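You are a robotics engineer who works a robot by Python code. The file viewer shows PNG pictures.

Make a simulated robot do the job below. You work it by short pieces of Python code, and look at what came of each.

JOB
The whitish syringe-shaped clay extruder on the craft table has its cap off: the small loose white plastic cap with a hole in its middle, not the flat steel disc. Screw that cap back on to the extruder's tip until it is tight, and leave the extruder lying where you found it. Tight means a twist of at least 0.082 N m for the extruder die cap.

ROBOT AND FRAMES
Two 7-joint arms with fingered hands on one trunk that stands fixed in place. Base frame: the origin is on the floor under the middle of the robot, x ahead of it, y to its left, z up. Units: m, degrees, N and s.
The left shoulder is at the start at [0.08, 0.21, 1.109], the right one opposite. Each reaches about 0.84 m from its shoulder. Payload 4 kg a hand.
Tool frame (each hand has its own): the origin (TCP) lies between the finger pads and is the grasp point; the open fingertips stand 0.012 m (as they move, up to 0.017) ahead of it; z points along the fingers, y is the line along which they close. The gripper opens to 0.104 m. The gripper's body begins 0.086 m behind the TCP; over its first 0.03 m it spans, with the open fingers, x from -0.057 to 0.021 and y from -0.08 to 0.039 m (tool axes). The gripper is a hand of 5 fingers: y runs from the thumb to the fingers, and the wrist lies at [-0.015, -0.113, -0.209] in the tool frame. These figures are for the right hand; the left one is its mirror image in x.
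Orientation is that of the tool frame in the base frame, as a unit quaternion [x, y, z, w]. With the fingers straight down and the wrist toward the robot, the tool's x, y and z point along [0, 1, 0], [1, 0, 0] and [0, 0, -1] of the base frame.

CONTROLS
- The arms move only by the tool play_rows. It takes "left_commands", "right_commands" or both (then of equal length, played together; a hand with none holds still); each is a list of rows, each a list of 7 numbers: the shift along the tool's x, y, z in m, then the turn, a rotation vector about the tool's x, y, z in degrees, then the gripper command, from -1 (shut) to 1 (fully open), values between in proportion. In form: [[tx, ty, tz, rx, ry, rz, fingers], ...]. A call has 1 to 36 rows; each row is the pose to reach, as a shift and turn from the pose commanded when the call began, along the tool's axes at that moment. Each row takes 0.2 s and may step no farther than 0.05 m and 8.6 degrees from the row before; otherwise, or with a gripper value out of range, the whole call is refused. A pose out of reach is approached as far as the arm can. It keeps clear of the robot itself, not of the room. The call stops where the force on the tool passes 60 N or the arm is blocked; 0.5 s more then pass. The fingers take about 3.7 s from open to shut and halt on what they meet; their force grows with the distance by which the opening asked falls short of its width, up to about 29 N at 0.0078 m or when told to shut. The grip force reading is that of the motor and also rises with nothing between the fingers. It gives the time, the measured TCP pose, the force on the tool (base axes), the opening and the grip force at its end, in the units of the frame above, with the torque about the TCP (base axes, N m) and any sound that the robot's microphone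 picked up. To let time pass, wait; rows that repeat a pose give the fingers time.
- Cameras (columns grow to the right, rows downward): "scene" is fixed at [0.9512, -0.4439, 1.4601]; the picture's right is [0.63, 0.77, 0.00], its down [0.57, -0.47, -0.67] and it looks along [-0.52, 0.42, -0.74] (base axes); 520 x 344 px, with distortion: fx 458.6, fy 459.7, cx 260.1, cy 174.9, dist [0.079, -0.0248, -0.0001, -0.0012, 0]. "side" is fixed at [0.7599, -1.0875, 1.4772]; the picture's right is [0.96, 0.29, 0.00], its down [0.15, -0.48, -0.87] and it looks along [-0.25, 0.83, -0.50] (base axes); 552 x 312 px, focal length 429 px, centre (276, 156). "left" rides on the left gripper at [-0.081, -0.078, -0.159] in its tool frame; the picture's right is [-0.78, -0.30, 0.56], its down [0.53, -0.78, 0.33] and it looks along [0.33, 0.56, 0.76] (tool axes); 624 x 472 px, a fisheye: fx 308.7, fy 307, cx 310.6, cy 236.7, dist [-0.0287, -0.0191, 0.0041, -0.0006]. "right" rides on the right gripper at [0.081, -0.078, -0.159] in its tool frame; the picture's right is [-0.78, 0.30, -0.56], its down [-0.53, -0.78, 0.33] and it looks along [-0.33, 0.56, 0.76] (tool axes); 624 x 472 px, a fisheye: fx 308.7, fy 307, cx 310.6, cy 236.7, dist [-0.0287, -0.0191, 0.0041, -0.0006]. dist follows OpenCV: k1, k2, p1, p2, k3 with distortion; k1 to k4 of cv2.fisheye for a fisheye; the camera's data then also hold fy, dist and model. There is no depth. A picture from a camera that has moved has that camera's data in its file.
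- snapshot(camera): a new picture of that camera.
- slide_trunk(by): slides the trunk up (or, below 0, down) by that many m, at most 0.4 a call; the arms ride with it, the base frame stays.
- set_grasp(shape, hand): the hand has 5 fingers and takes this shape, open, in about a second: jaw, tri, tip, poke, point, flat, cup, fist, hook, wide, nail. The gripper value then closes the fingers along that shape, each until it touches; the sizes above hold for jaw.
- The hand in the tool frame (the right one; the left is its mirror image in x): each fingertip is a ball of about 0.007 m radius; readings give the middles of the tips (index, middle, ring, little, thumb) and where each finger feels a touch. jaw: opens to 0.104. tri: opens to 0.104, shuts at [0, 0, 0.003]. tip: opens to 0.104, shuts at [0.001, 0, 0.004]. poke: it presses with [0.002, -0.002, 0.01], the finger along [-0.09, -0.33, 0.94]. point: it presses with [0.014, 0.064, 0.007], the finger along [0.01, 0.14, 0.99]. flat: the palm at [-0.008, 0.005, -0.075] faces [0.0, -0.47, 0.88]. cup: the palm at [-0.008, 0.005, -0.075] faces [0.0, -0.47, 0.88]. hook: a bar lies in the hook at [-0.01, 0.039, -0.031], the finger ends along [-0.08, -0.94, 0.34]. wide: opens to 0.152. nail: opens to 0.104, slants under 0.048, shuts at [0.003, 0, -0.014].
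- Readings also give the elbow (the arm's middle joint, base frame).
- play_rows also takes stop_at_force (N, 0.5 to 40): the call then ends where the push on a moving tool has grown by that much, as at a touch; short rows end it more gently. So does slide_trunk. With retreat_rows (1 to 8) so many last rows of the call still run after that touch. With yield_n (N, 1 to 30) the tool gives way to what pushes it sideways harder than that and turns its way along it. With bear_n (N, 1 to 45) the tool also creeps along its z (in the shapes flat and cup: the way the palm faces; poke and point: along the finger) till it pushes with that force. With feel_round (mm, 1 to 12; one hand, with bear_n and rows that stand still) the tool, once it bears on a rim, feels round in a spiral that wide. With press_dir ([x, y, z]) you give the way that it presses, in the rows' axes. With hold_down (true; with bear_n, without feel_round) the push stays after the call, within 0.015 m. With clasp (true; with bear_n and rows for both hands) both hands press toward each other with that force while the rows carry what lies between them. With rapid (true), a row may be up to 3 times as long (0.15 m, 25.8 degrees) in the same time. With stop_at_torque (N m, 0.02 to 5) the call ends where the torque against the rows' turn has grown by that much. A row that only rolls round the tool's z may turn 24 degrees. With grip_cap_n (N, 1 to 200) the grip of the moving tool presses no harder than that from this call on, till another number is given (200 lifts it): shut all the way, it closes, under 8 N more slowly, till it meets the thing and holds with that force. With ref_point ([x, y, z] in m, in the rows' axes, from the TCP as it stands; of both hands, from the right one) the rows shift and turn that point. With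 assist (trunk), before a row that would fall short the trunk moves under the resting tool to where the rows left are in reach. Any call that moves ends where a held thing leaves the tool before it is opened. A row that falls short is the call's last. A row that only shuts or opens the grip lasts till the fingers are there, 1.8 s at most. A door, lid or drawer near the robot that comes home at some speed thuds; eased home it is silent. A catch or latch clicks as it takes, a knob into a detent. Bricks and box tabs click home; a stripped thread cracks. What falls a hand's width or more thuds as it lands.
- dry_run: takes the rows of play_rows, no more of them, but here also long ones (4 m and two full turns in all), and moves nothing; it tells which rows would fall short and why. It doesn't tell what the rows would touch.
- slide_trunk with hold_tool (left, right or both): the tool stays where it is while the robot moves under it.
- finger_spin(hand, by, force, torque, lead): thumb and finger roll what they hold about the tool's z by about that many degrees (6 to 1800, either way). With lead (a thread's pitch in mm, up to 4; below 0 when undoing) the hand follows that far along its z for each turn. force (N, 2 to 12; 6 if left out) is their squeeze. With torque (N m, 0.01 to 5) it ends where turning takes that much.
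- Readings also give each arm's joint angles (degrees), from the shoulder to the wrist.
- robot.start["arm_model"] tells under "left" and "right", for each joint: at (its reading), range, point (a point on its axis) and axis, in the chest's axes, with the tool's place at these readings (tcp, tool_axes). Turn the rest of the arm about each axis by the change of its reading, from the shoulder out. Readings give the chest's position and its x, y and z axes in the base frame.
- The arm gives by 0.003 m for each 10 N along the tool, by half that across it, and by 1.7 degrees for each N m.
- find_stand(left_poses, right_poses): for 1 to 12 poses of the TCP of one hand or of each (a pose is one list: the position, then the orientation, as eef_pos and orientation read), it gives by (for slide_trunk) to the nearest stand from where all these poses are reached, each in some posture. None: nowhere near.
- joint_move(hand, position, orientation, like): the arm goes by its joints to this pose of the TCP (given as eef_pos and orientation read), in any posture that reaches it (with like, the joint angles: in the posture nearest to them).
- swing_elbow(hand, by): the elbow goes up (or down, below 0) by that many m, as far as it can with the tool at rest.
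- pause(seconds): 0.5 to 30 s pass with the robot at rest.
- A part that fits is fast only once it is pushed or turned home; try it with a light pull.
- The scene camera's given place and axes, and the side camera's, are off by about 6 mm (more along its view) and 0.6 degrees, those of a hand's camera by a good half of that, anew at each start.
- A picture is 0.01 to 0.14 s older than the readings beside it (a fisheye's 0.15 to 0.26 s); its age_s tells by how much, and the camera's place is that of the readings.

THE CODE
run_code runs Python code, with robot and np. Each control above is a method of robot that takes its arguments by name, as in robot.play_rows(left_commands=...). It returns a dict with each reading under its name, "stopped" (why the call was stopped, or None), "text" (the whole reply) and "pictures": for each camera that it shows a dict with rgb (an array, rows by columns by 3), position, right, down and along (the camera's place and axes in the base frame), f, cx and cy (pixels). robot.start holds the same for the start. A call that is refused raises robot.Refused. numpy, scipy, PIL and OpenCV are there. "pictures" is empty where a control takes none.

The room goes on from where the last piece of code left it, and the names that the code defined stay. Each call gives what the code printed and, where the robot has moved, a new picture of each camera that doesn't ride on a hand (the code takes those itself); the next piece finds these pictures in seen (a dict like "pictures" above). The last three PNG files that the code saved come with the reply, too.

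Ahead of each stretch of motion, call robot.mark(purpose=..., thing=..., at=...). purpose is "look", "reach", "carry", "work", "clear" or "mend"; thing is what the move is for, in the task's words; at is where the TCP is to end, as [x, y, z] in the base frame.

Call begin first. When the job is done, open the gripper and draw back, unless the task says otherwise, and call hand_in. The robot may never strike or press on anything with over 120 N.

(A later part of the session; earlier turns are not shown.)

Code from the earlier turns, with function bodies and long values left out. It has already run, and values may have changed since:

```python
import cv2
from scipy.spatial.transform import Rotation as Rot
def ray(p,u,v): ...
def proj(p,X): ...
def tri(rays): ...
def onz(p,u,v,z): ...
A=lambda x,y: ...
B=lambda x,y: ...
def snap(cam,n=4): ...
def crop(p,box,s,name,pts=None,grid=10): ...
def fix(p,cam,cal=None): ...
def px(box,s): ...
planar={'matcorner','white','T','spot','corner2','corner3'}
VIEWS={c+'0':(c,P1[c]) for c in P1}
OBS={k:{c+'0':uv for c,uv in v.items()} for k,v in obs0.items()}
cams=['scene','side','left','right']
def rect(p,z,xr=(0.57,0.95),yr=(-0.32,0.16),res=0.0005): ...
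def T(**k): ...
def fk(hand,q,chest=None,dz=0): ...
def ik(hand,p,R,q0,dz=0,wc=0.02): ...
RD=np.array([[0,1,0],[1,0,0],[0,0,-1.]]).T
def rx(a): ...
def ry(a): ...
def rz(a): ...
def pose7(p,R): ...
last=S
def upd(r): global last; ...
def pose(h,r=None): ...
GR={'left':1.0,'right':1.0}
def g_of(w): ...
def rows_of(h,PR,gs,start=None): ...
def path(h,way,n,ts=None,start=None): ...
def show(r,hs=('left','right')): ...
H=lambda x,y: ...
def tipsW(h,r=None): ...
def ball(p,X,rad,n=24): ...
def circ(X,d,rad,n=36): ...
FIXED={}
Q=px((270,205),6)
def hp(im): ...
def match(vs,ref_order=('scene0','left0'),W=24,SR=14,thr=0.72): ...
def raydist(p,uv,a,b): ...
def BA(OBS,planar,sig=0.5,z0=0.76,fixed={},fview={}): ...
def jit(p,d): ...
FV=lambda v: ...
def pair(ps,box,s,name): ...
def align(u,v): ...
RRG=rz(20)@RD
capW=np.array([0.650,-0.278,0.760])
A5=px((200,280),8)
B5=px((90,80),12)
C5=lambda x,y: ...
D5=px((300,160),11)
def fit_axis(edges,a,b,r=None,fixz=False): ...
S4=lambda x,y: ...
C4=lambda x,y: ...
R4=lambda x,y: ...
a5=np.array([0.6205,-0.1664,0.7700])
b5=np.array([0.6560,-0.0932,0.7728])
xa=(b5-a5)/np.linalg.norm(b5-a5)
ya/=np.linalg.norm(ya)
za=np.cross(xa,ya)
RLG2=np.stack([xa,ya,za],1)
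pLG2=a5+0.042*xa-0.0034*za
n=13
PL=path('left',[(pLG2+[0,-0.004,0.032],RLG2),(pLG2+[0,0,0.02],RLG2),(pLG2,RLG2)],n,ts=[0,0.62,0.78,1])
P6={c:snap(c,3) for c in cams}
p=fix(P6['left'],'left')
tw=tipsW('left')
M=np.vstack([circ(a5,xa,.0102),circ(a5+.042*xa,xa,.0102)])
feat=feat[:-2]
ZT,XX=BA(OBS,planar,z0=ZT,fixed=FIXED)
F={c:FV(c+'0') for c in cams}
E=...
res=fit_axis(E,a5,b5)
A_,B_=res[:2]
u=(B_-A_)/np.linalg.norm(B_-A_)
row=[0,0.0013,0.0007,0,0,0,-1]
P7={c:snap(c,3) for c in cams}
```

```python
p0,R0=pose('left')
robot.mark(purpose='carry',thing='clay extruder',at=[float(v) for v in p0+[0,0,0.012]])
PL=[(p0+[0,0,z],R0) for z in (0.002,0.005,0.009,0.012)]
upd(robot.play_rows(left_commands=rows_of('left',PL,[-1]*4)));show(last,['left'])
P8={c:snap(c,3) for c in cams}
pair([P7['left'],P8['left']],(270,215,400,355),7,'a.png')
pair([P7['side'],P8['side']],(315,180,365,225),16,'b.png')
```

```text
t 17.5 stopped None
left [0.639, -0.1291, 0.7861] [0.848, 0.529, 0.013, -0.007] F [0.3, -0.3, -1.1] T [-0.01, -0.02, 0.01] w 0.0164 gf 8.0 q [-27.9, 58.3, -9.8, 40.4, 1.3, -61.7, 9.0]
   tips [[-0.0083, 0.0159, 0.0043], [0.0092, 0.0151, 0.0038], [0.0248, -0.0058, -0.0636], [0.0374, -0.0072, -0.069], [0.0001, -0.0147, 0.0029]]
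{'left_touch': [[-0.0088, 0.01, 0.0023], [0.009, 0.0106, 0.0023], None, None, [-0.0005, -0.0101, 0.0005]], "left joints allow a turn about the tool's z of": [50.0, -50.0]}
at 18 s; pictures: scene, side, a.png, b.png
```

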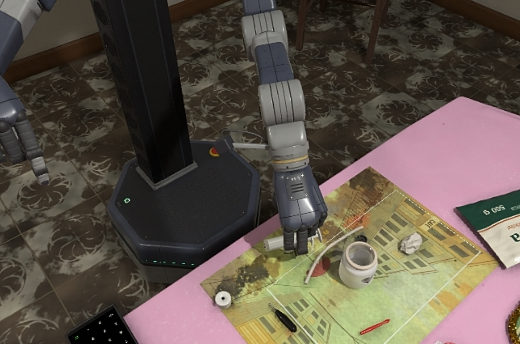

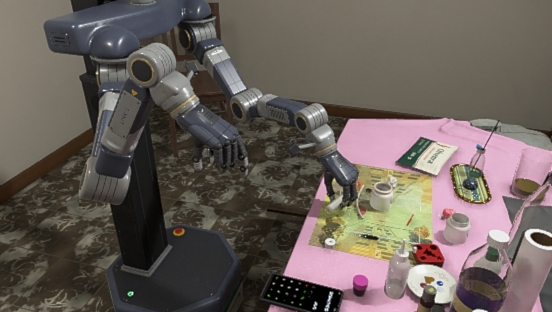

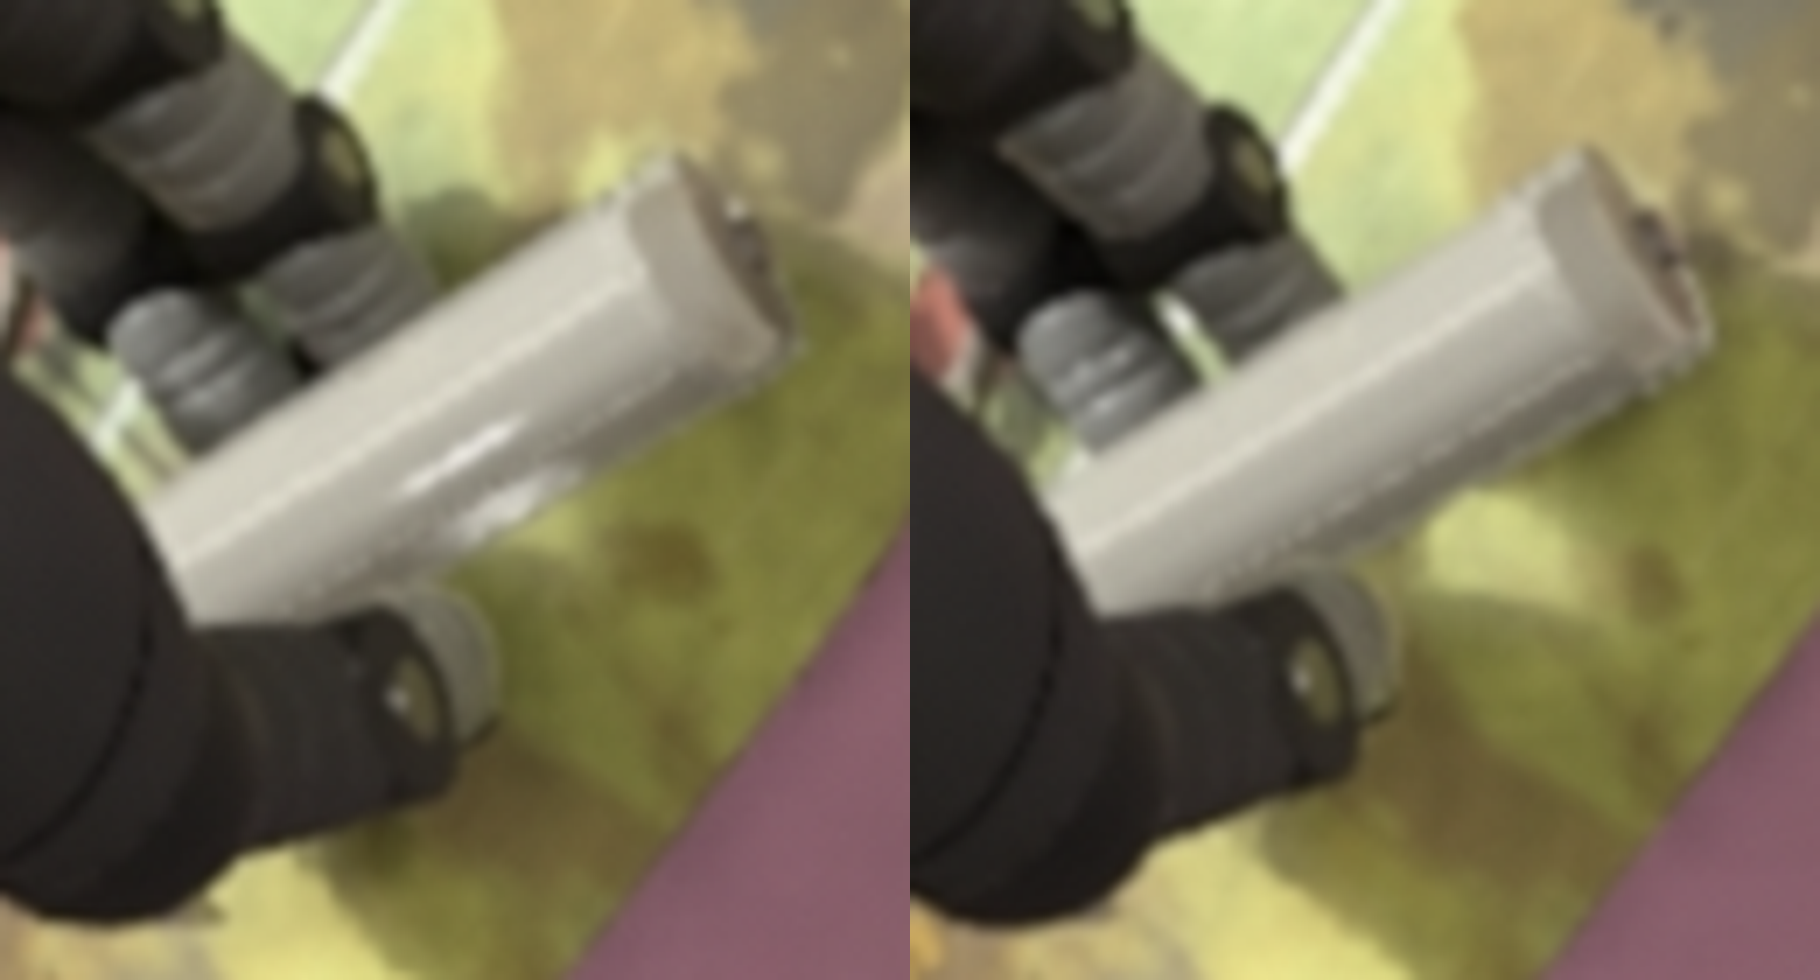

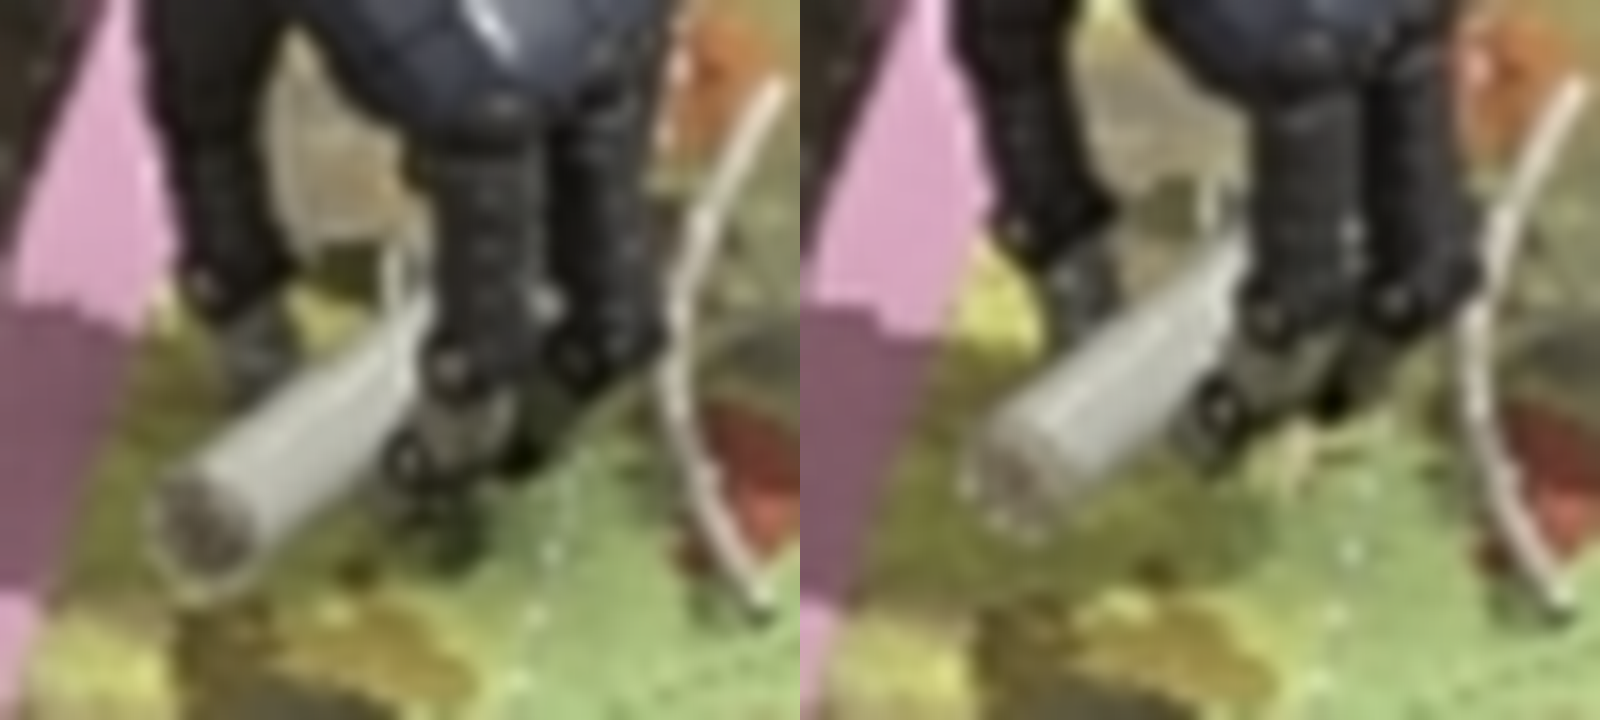

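```python
upd(robot.pause(seconds=1.5));show(last,['left'])
P9={c:snap(c,4) for c in ['left','side']}
def prof(p,q0,q1,n=200,w=4):
    q0=np.array(q0,float);q1=np.array(q1,float);d=(q1-q0)/np.linalg.norm(q1-q0);e=np.array([-d[1],d[0]])
    G=q0+np.linspace(0,1,n)[None,:,None]*(q1-q0)+np.linspace(-w,w,9)[:,None,None]*e
    return cv2.remap(p['rgb'].astype(np.float32),G[...,0].astype(np.float32),G[...,1].astype(np.float32),cv2.INTER_CUBIC).mean(0)
def shift(pa,pb,box):
    a=pa['rgb'][box[1]:box[3],box[0]:box[2]].mean(2).astype(np.float32);b=pb['rgb'].mean(2).astype(np.float32)
    W=np.array([[1,0,box[0]],[0,1,box[1]]],np.float32)
    cc,W=cv2.findTransformECC(a,b,W,cv2.MOTION_TRANSLATION,(3,200,1e-7),None,1)
    return (W[:,2]-box[:2]).round(2),round(cc,3)
for nm,box in dict(tip=(355,232,388,272),mid=(315,272,335,292),index=(300,225,326,258),middle=(284,255,305,272),thumb=(315,302,338,325)).items(): print(nm,shift(P8['left'],P9['left'],box))
d=np.clip(128+4*(P9['left']['rgb'].astype(float)-P8['left']['rgb']),0,255).astype(np.uint8)
pair([P9['left'],{'rgb':d}],(270,215,400,355),7,'a.png')
```

```text
t 19.0 stopped None
left [0.6391, -0.1291, 0.7861] [0.848, 0.529, 0.013, -0.007] F [0.3, 0.0, -0.2] T [0.0, 0.0, -0.02] w 0.0164 gf 8.3 q [-27.9, 58.3, -9.8, 40.4, 1.2, -61.7, 9.0]
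   tips [[-0.0083, 0.0159, 0.0043], [0.0092, 0.0151, 0.0038], [0.0254, -0.0027, -0.0657], [0.0374, -0.0057, -0.0711], [0.0001, -0.0147, 0.0029]]
{'left_mean force': [-0.01, -0.08, -0.4], 'left_touch': [[-0.0092, 0.0101, 0.0015], [0.01, 0.0107, 0.0018], None, None, [0.0002, -0.0103, 0.0011]], 'right_mean force': [-0.16, -0.12, -0.09]}
tip (array([-0.01, -0.02]), 1.0)
mid (array([-0.02,  0.01]), 1.0)
index (array([-0.03, -0.02]), 1.0)
middle (array([0.01, 0.01]), 1.0)
thumb (array([0.02, 0.01]), 0.999)
at 19 s; pictures: scene, side, a.png
```

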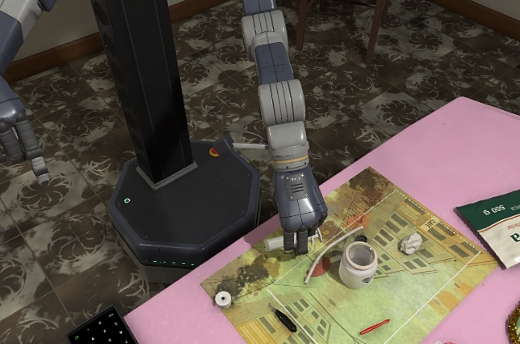

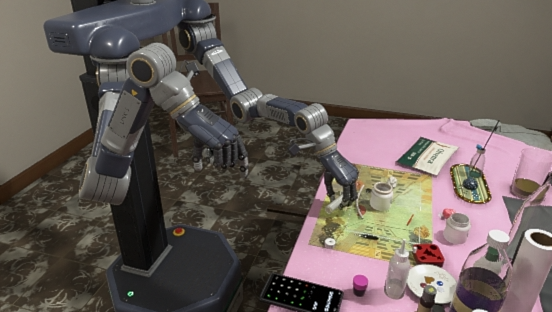

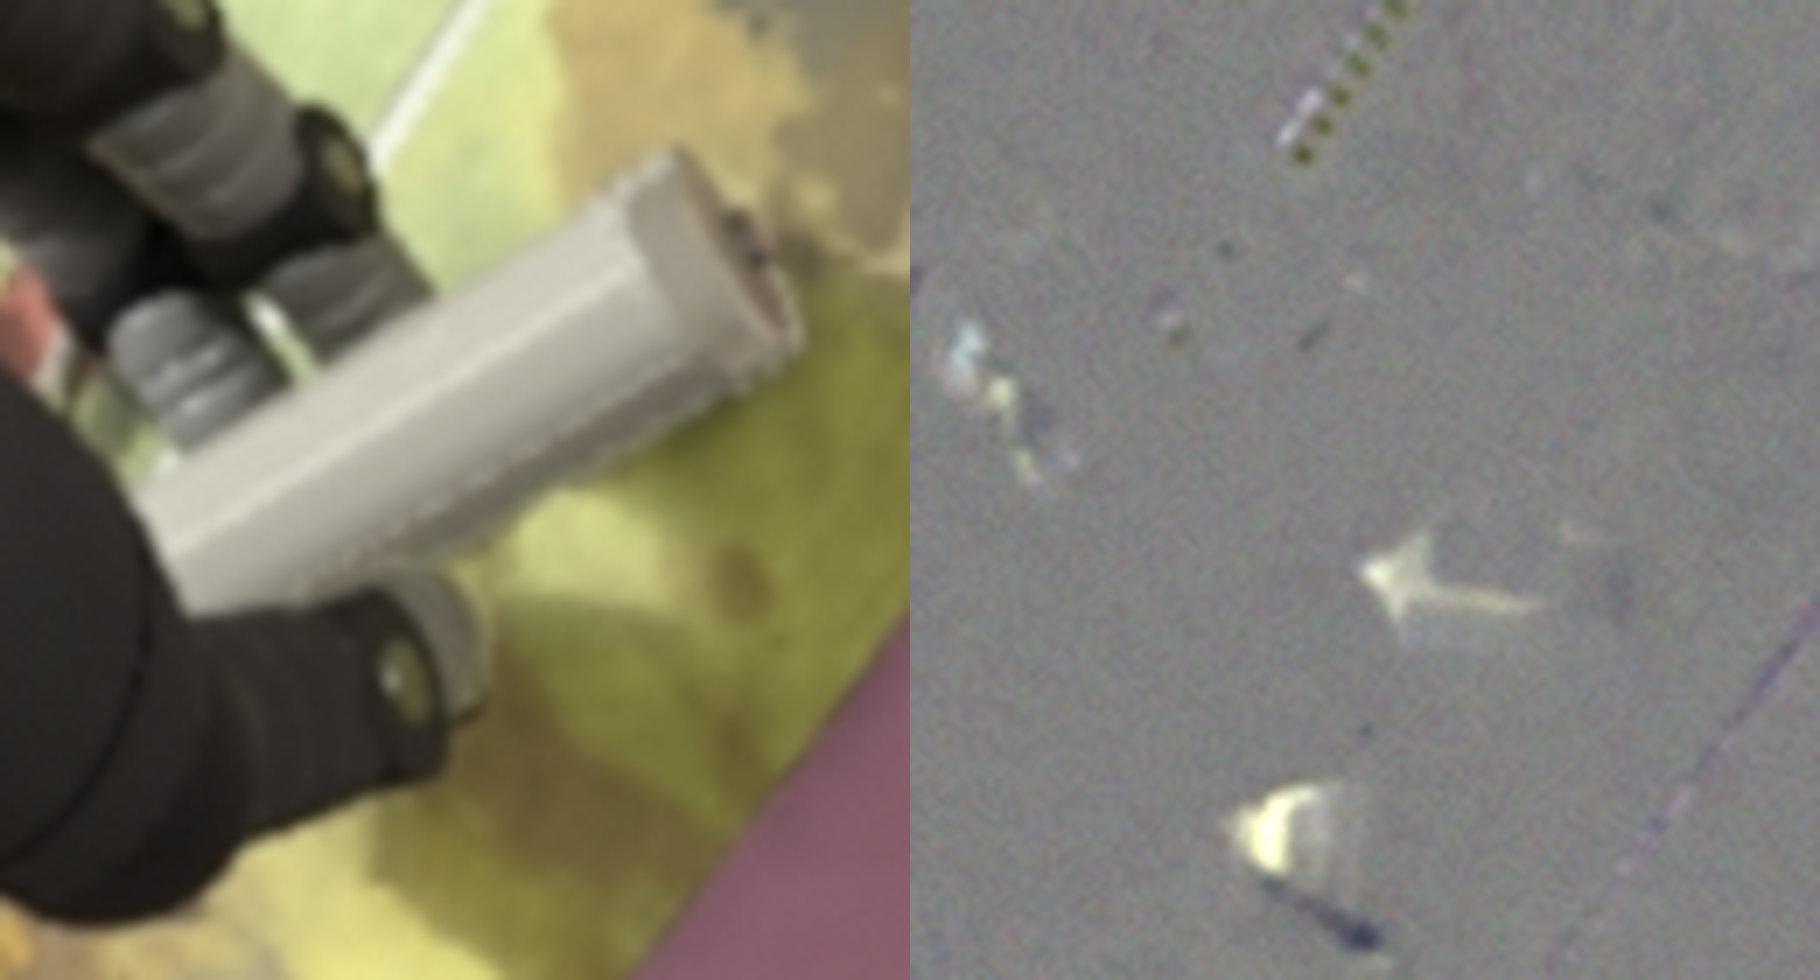

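```python
upd(robot.play_rows(left_commands=[[0,0,0,0,0,0,-1]]*3,grip_cap_n=12));show(last,['left'])
P10={c:snap(c,4) for c in ['left','side','scene','right']};r10=last
BX=dict(tip=(355,232,388,272),mid=(315,272,335,292),index=(300,225,326,258),middle=(284,255,305,272),thumb=(315,302,338,325))
for nm,box in BX.items(): print(nm,shift(P9['left'],P10['left'],box))
d=np.clip(128+4*(P10['left']['rgb'].astype(float)-P9['left']['rgb']),0,255).astype(np.uint8)
pair([P10['left'],{'rgb':d}],(270,215,400,355),7,'a.png')
```

```text
t 19.7 stopped None
left [0.6391, -0.1291, 0.7861] [0.848, 0.529, 0.013, -0.007] F [-0.7, 0.7, 0.3] T [-0.02, 0.0, -0.02] w 0.0163 gf 12.1 q [-27.9, 58.3, -9.8, 40.4, 1.2, -61.7, 9.0]
   tips [[-0.0094, 0.0152, 0.004], [0.008, 0.0152, 0.0041], [0.0254, -0.0027, -0.0657], [0.0374, -0.0057, -0.0711], [0.0001, -0.0147, 0.0029]]
{'left_mean force': [0.22, 0.04, 0.0], 'left_touch': [[-0.0092, 0.0099, 0.0017], [0.0075, 0.0109, 0.0018], None, None, [-0.0001, -0.0099, 0.0013]], 'right_mean force': [0.07, 0.35, 0.16], "left joints allow a turn about the tool's z of": [50.0, -50.0]}
tip (array([-0.34,  0.7 ]), 0.985)
mid (array([ 0.83, -0.53]), 0.998)
index (array([ 0.35, -0.2 ]), 0.997)
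middle (array([ 0.58, -0.14]), 0.995)
thumb (array([-0.65, -0.19]), 0.988)
at 20 s; pictures: scene, side, a.png
```

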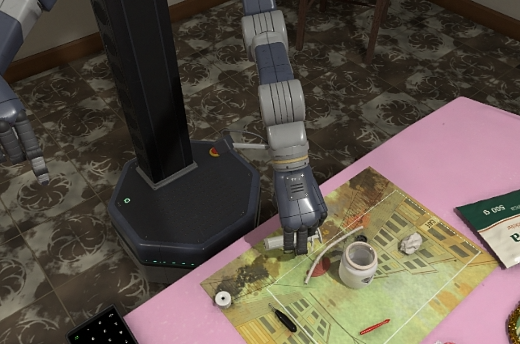

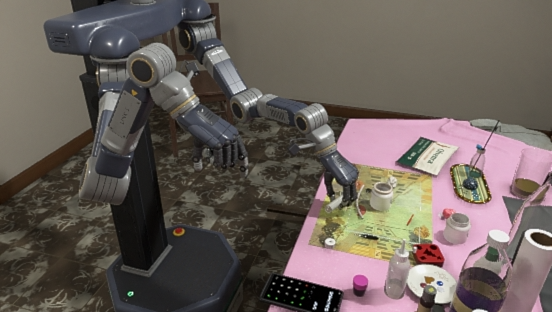

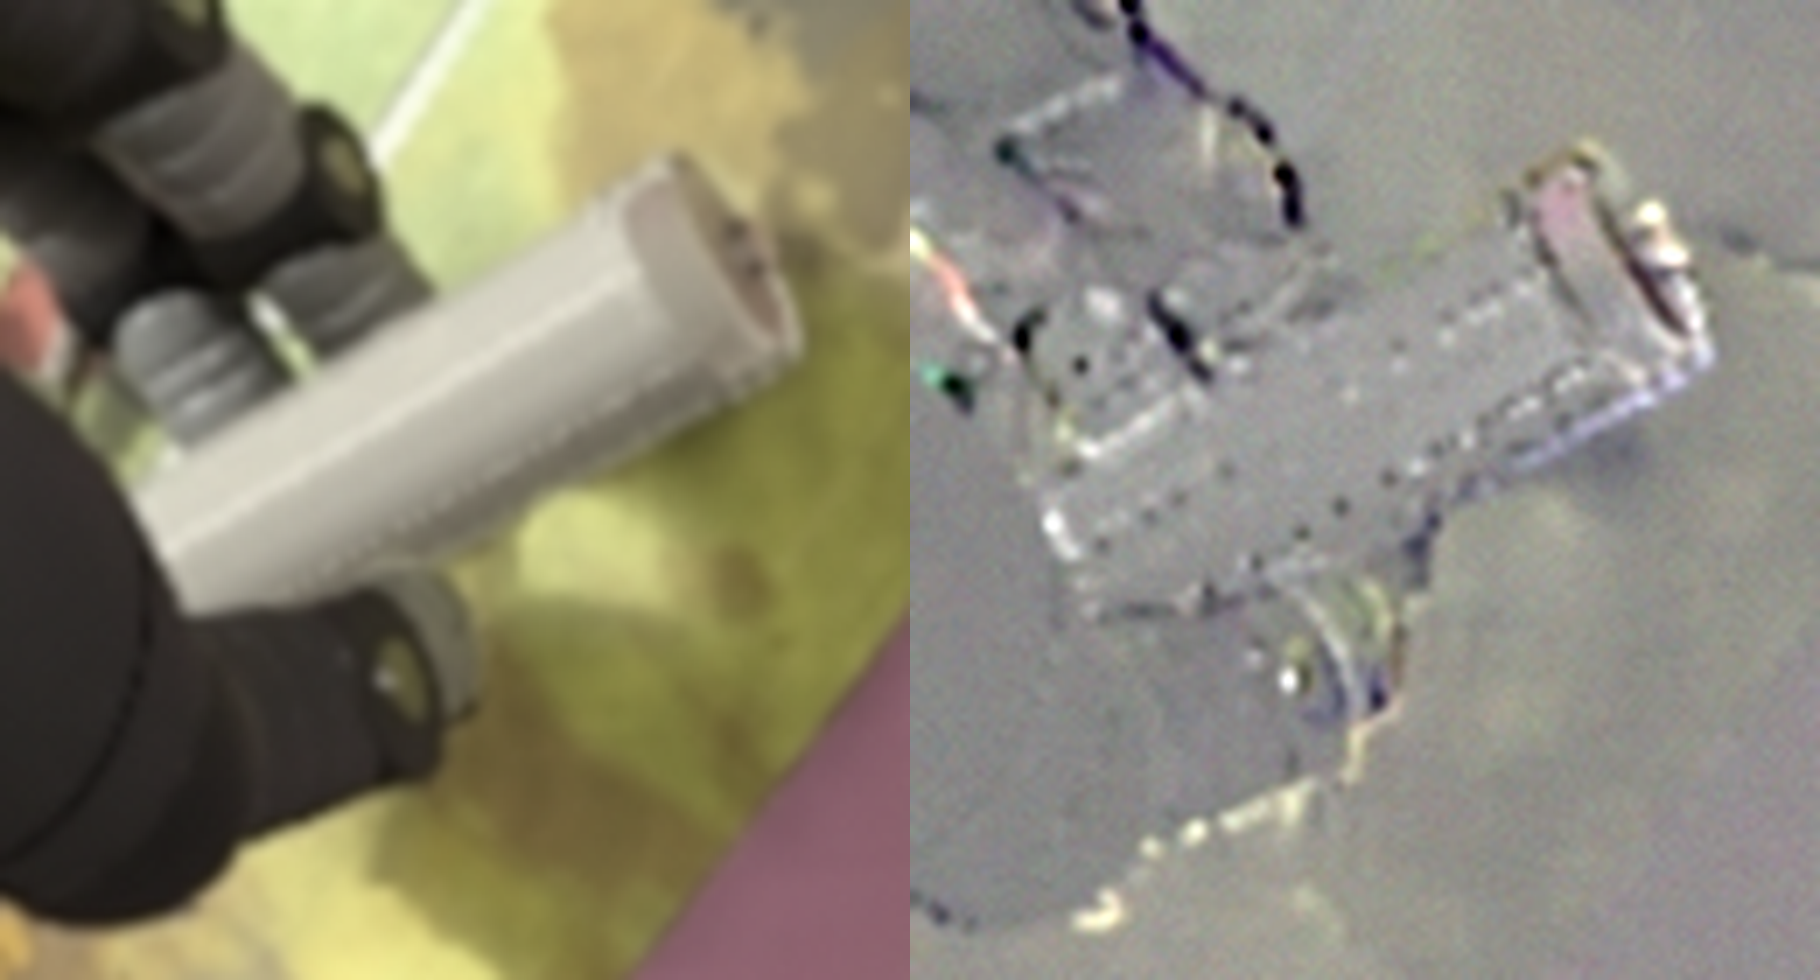

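```python
upd(robot.pause(seconds=0.8));show(last,['left'])
P11={c:snap(c,4) for c in ['left']}
for nm,box in BX.items(): print(nm,shift(P10['left'],P11['left'],box))
d=np.clip(128+4*(P11['left']['rgb'].astype(float)-P10['left']['rgb']),0,255).astype(np.uint8)
pair([P11['left'],{'rgb':d}],(270,215,400,355),7,'a.png')
```

```text
t 20.5 stopped None
left [0.6391, -0.1291, 0.7861] [0.848, 0.529, 0.013, -0.007] F [-0.2, -0.2, -0.1] T [0.0, 0.0, 0.02] w 0.0163 gf 12.3 q [-27.9, 58.3, -9.8, 40.4, 1.2, -61.7, 9.0]
   tips [[-0.0094, 0.0152, 0.004], [0.008, 0.0152, 0.0041], [0.0254, -0.0027, -0.0657], [0.0374, -0.0057, -0.0711], [0.0001, -0.0147, 0.0029]]
{'left_mean force': [0.04, -0.25, -0.39], 'left_touch': [[-0.0093, 0.0102, 0.002], [0.0073, 0.0114, 0.0019], None, None, [0.0, -0.0094, 0.0009]], 'right_mean force': [-0.02, 0.06, -0.11]}
tip (array([ 0.01, -0.18]), 0.992)
mid (array([-0.2 ,  0.14]), 0.999)
index (array([ 0.02, -0.01]), 1.0)
middle (array([0.11, 0.02]), 0.998)
thumb (array([ 0.19, -0.11]), 0.994)
at 21 s; pictures: scene, side, a.png
```

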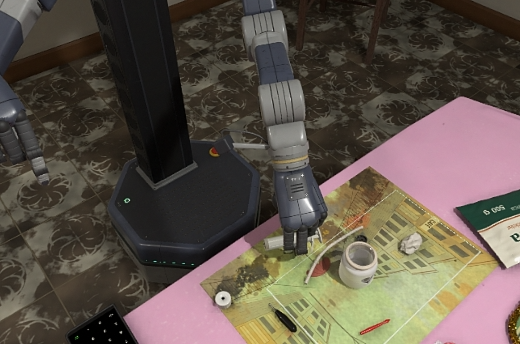

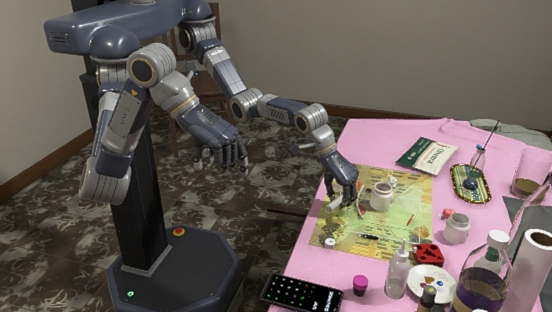

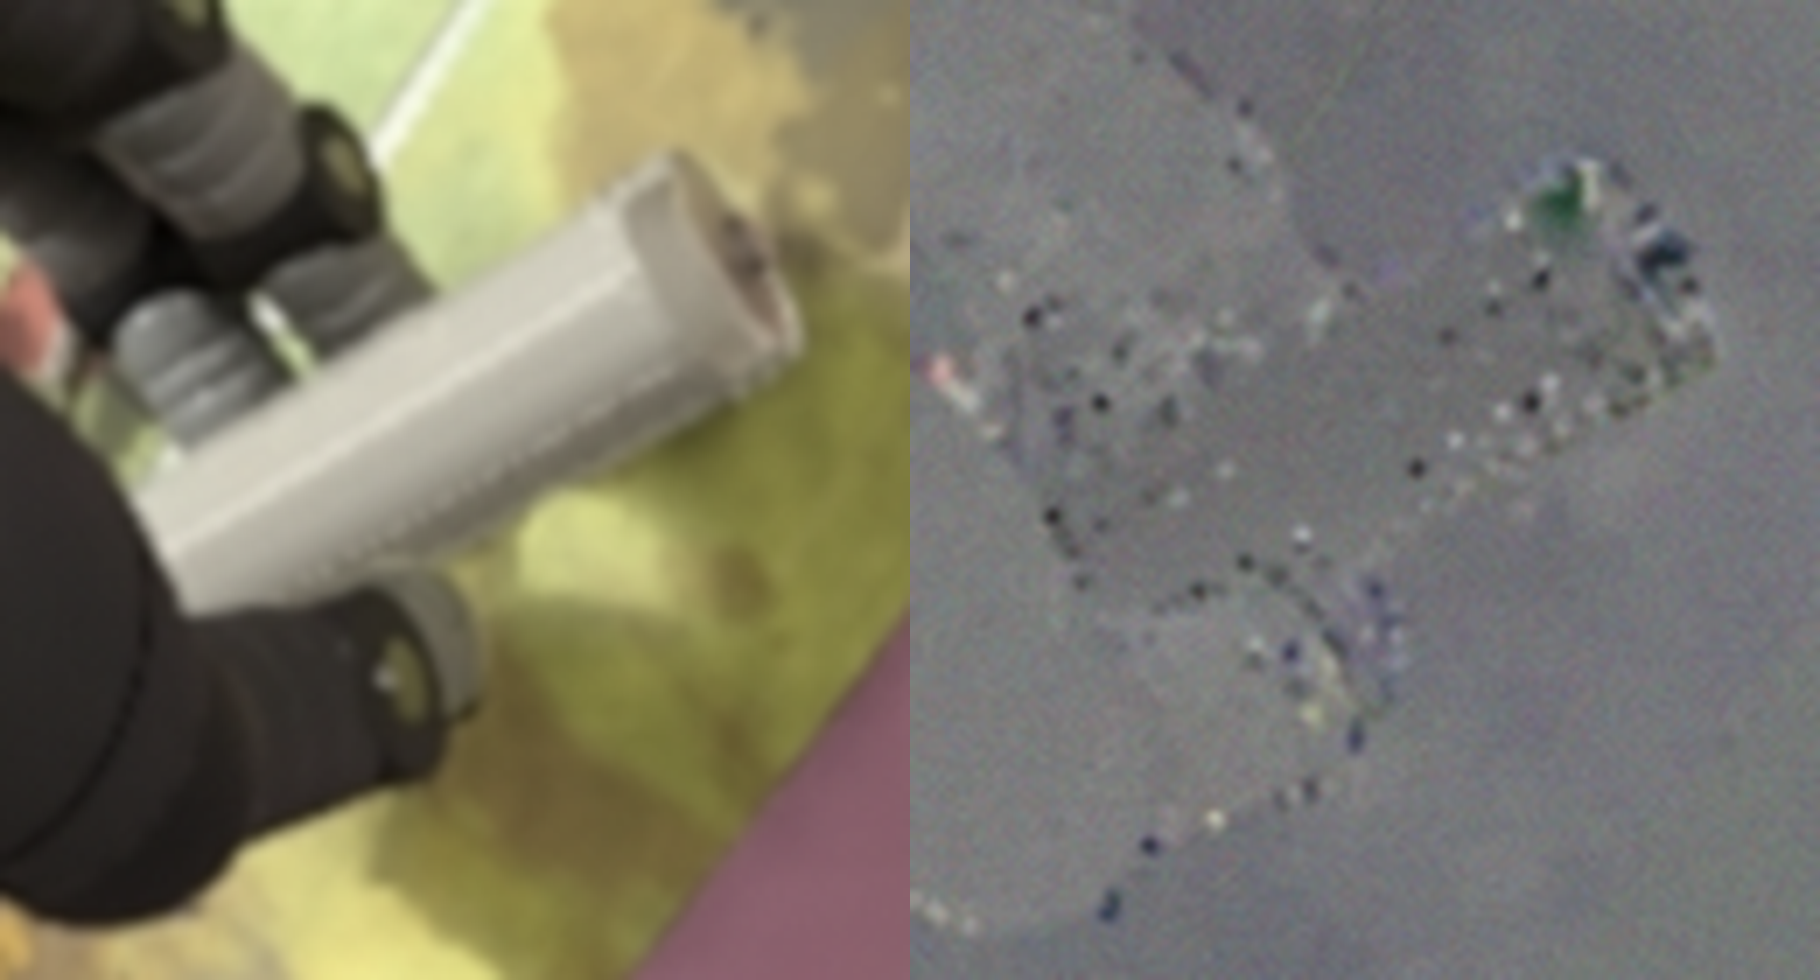

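```python
pG,RG=pose('left')
RU=rz(-5)@rx(-90)@RD
pU=np.array([0.625,-0.135,0.852])
n=24
half=Rot.from_rotvec(0.35*Rot.from_matrix(RU@RG.T).as_rotvec()).as_matrix()@RG
PL=path('left',[(pG+[-0.008,-0.003,0.038],half),(pU,RU)],n,ts=[0,0.38,1])
PRr=[pose('right')]*3+path('right',[(capW+[-0.02,-0.015,0.12],RRG),(capW+[0,0,0.042],RRG)],n-3)
HB=np.array([[x,y,z] for x in(-.024,.058) for y,z in[(-.05,-.03),(.055,-.03),(.055,-.07),(-.08,-.115),(.04,-.115)]]+[[.058,y,z] for y in(-.02,.02) for z in(-.012,.016)])
mz=min((HB@R.T+p)[:,2].min() for p,R in PL[3:]);mj=min(np.linalg.norm((HB@R.T+p)[:,:2]-[.754,-.081],axis=1).min() for p,R in PL)
md=min(np.linalg.norm((np.array([[-.081,-.078,-.159],[.015,-.113,-.209],[-.044,0,0],[0,0,-.08],[0,-.04,-.04]])@Rl.T+pl)[:,None]-(np.array([[.081,-.078,-.159],[-.015,-.113,-.209],[0,0,0],[0,0,-.08]])@Rr_.T+pr)[None],axis=2).min() for (pl,Rl),(pr,Rr_) in zip(PL,PRr))
GR['right']=g_of(0.040)
gs=np.maximum(np.linspace(0.68,-0.6,n),GR['right'])
kw=dict(left_commands=rows_of('left',PL,[-1]*n),right_commands=rows_of('right',PRr,gs))
tx=robot.dry_run(**kw)['text'];print(mz,mj,md,tx)
if tx.startswith('every row') and mz>0.767 and mj>0.05 and md>0.11:
    robot.mark(purpose='carry',thing='clay extruder',at=[float(v) for v in pU])
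    upd(robot.play_rows(**kw));show(last)
    r12=last
    P12={c:snap(c,3) for c in cams}
    crop(P12['left'],(0,0,624,472),2,'a.png',grid=50)
    crop(P12['right'],(0,0,624,472),2,'b.png',grid=50)
```

```text
0.7740655113201773 0.042730116794154165 0.13694846951553952 every row is in reach
left fingertips at the last pose, as now bent (base frame): [[0.64, -0.141, 0.861], [0.64, -0.141, 0.844], [0.627, -0.069, 0.827], [0.626, -0.064, 0.815], [0.61, -0.137, 0.852]]
right fingertips at the last pose, as now bent (base frame): [[0.695, -0.261, 0.799], [0.648, -0.287, 0.85], [0.651, -0.303, 0.858], [0.654, -0.315, 0.864], [0.602, -0.295, 0.8]]
at 21 s; pictures: scene, side
```

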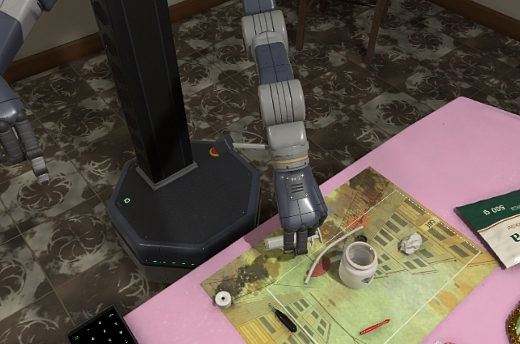

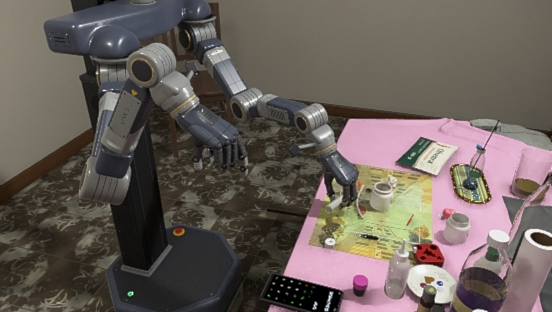

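```python
n=26
PL=path('left',[(pG+[-0.012,-0.005,0.036],rz(-10)@rx(-25)@RD),(pU,RU)],n,ts=[0,0.33,1])
PRr=[pose('right')]*5+path('right',[(capW+[-0.02,-0.015,0.12],RRG),(capW+[0,0,0.042],RRG)],n-5)
def djar(X): return np.hypot(np.maximum(np.linalg.norm(X[:,:2]-[.754,-.083],axis=1)-.03,0),np.maximum(X[:,2]-.825,0)).min()
mz=min((HB@R.T+p)[:,2].min() for p,R in PL[3:]);mj=[round(djar(HB@R.T+p),3) for p,R in PL]
md=min(np.linalg.norm((np.array([[-.081,-.078,-.159],[.015,-.113,-.209],[-.044,0,0],[0,0,-.08],[0,-.04,-.04]])@Rl.T+pl)[:,None]-(np.array([[.081,-.078,-.159],[-.015,-.113,-.209],[0,0,0],[0,0,-.08]])@Rr_.T+pr)[None],axis=2).min() for (pl,Rl),(pr,Rr_) in zip(PL,PRr))
gs=np.maximum(np.linspace(0.68,-0.6,n),GR['right'])
kw=dict(left_commands=rows_of('left',PL,[-1]*n),right_commands=rows_of('right',PRr,gs))
tx=robot.dry_run(**kw)['text'];print(mz,np.array(mj),md,tx[:40])
if tx.startswith('every row') and mz>0.767 and min(mj)>0.015 and md>0.11:
    robot.mark(purpose='carry',thing='clay extruder',at=[float(v) for v in pU])
    upd(robot.play_rows(**kw));show(last)
    r12=last
    P12={c:snap(c,3) for c in cams}
    crop(P12['left'],(0,0,624,472),2,'a.png',grid=50)
    crop(P12['right'],(0,0,624,472),2,'b.png',grid=50)
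```

```text
0.7746734112794518 [0.015 0.015 0.015 0.016 0.018 0.02  0.023 0.027 0.03  0.031 0.032 0.033
 0.033 0.034 0.035 0.036 0.037 0.038 0.039 0.039 0.039 0.039 0.039 0.039
 0.039 0.039] 0.13694846951553943 every row is in reach
left fingertips at
at 21 s; pictures: scene, side
```

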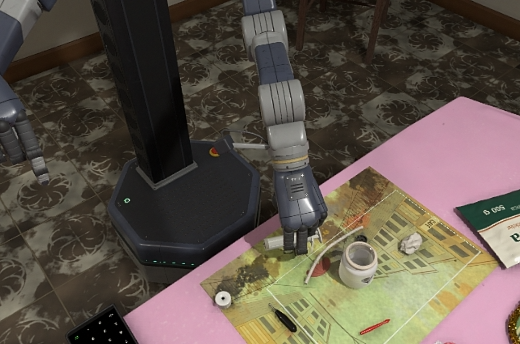

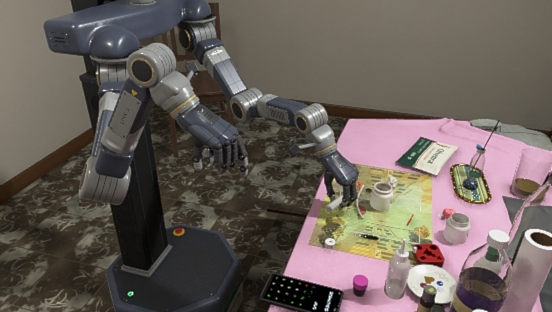

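```python
robot.mark(purpose='carry',thing='clay extruder',at=[float(v) for v in pU])
upd(robot.play_rows(**kw));show(last)
r12=last
P12={c:snap(c,3) for c in cams}
crop(P12['left'],(0,0,624,472),2,'a.png',grid=50)
crop(P12['right'],(0,0,624,472),2,'b.png',grid=50)
```

```text
t 26.9 stopped None
left [0.625, -0.1346, 0.8505] [0.523, 0.48, -0.519, 0.476] F [0.2, -0.2, -0.1] T [0.0, 0.02, 0.02] w 0.0152 gf 11.9 q [-27.9, 39.0, 27.9, 45.9, 79.1, -50.4, -10.8]
   tips [[-0.0094, 0.0152, 0.004], [0.009, 0.0152, 0.0042], [0.0254, -0.0027, -0.0657], [0.0374, -0.0057, -0.0711], [0.0001, -0.0147, 0.0029]]
right [0.6482, -0.2777, 0.8031] [0.576, 0.817, 0.0, 0.0] F [0.0, -0.3, -0.9] T [0.0, 0.0, 0.03] w 0.039 gf 0.1 q [40.2, 57.3, -53.6, 64.2, 51.6, -66.0, -12.9]
   tips [[0.0002, 0.0275, 0.0048], [-0.0082, -0.0043, -0.0467], [-0.0246, -0.0072, -0.0547], [-0.0363, -0.0079, -0.0613], [-0.0005, -0.0281, 0.0031]]
{'left_touch': [[-0.0092, 0.011, 0.0018], [0.009, 0.0105, 0.0018], None, None, [0.0004, -0.0103, 0.0008]], "left joints allow a turn about the tool's z of": [30.0, -100.0], "right joints allow a turn about the tool's z of": [120.0, -60.0]}
at 27 s; pictures: scene, side, a.png, b.png
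```

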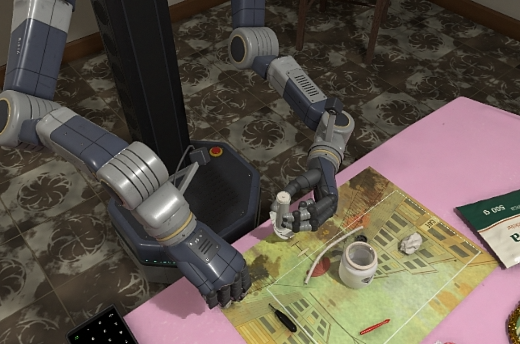

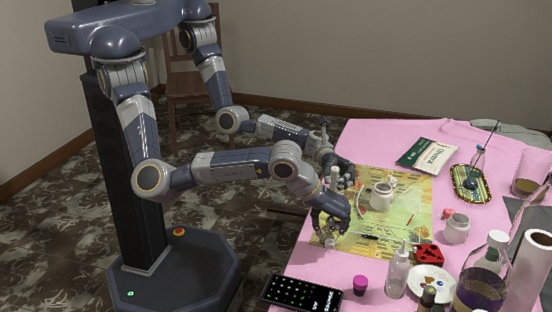

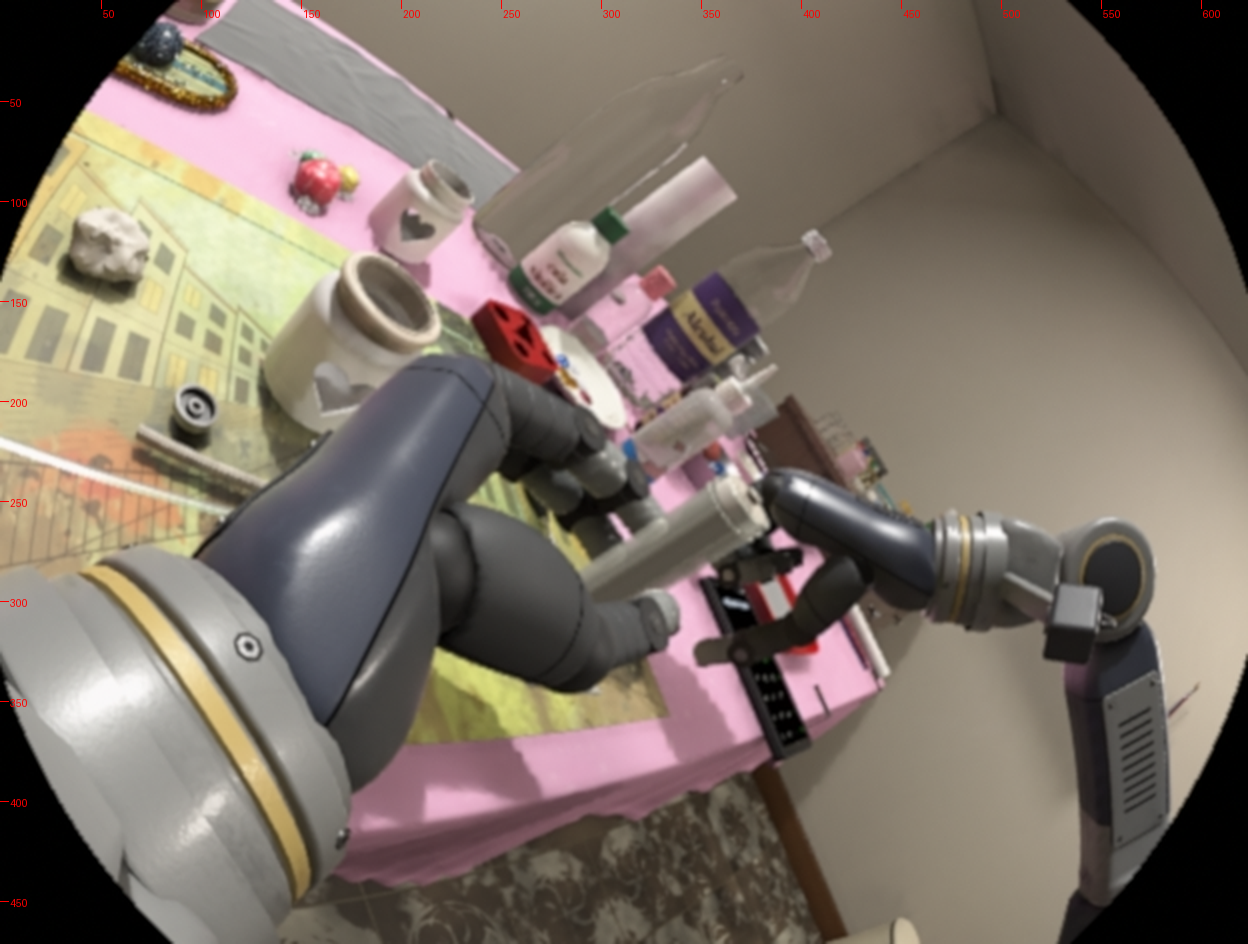

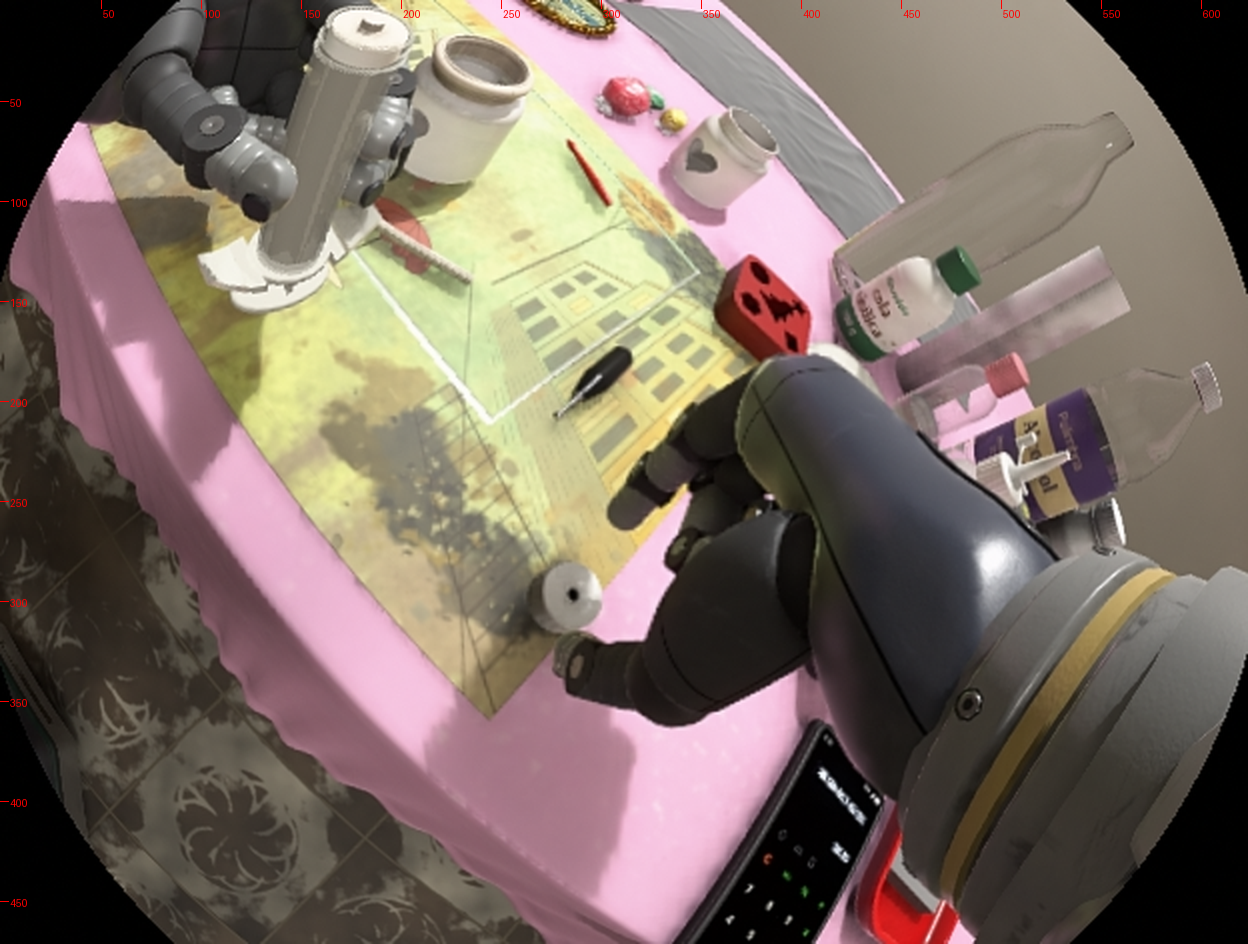

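```python
VIEWS['left12']=('left',P12['left']);VIEWS['right12']=('right',P12['right'])
twR=tipsW('right');twL=tipsW('left')
p=FV('right12')
crop(p,(85,0,225,165),7,'a.png',pts=np.vstack([proj(p,ball(p,twL[i],.007)) for i in (0,1,4)]))
crop(p,(220,195,350,370),6,'b.png',pts=np.vstack([proj(p,ball(p,twR[i],.007)) for i in (0,4)]))
p=FV('left12')
crop(p,(280,225,400,370),8,'c.png',pts=np.vstack([proj(p,ball(p,twR[i],.007)) for i in (4,)]))
```

```text
at 27 s; pictures: a.png, b.png, c.png
```

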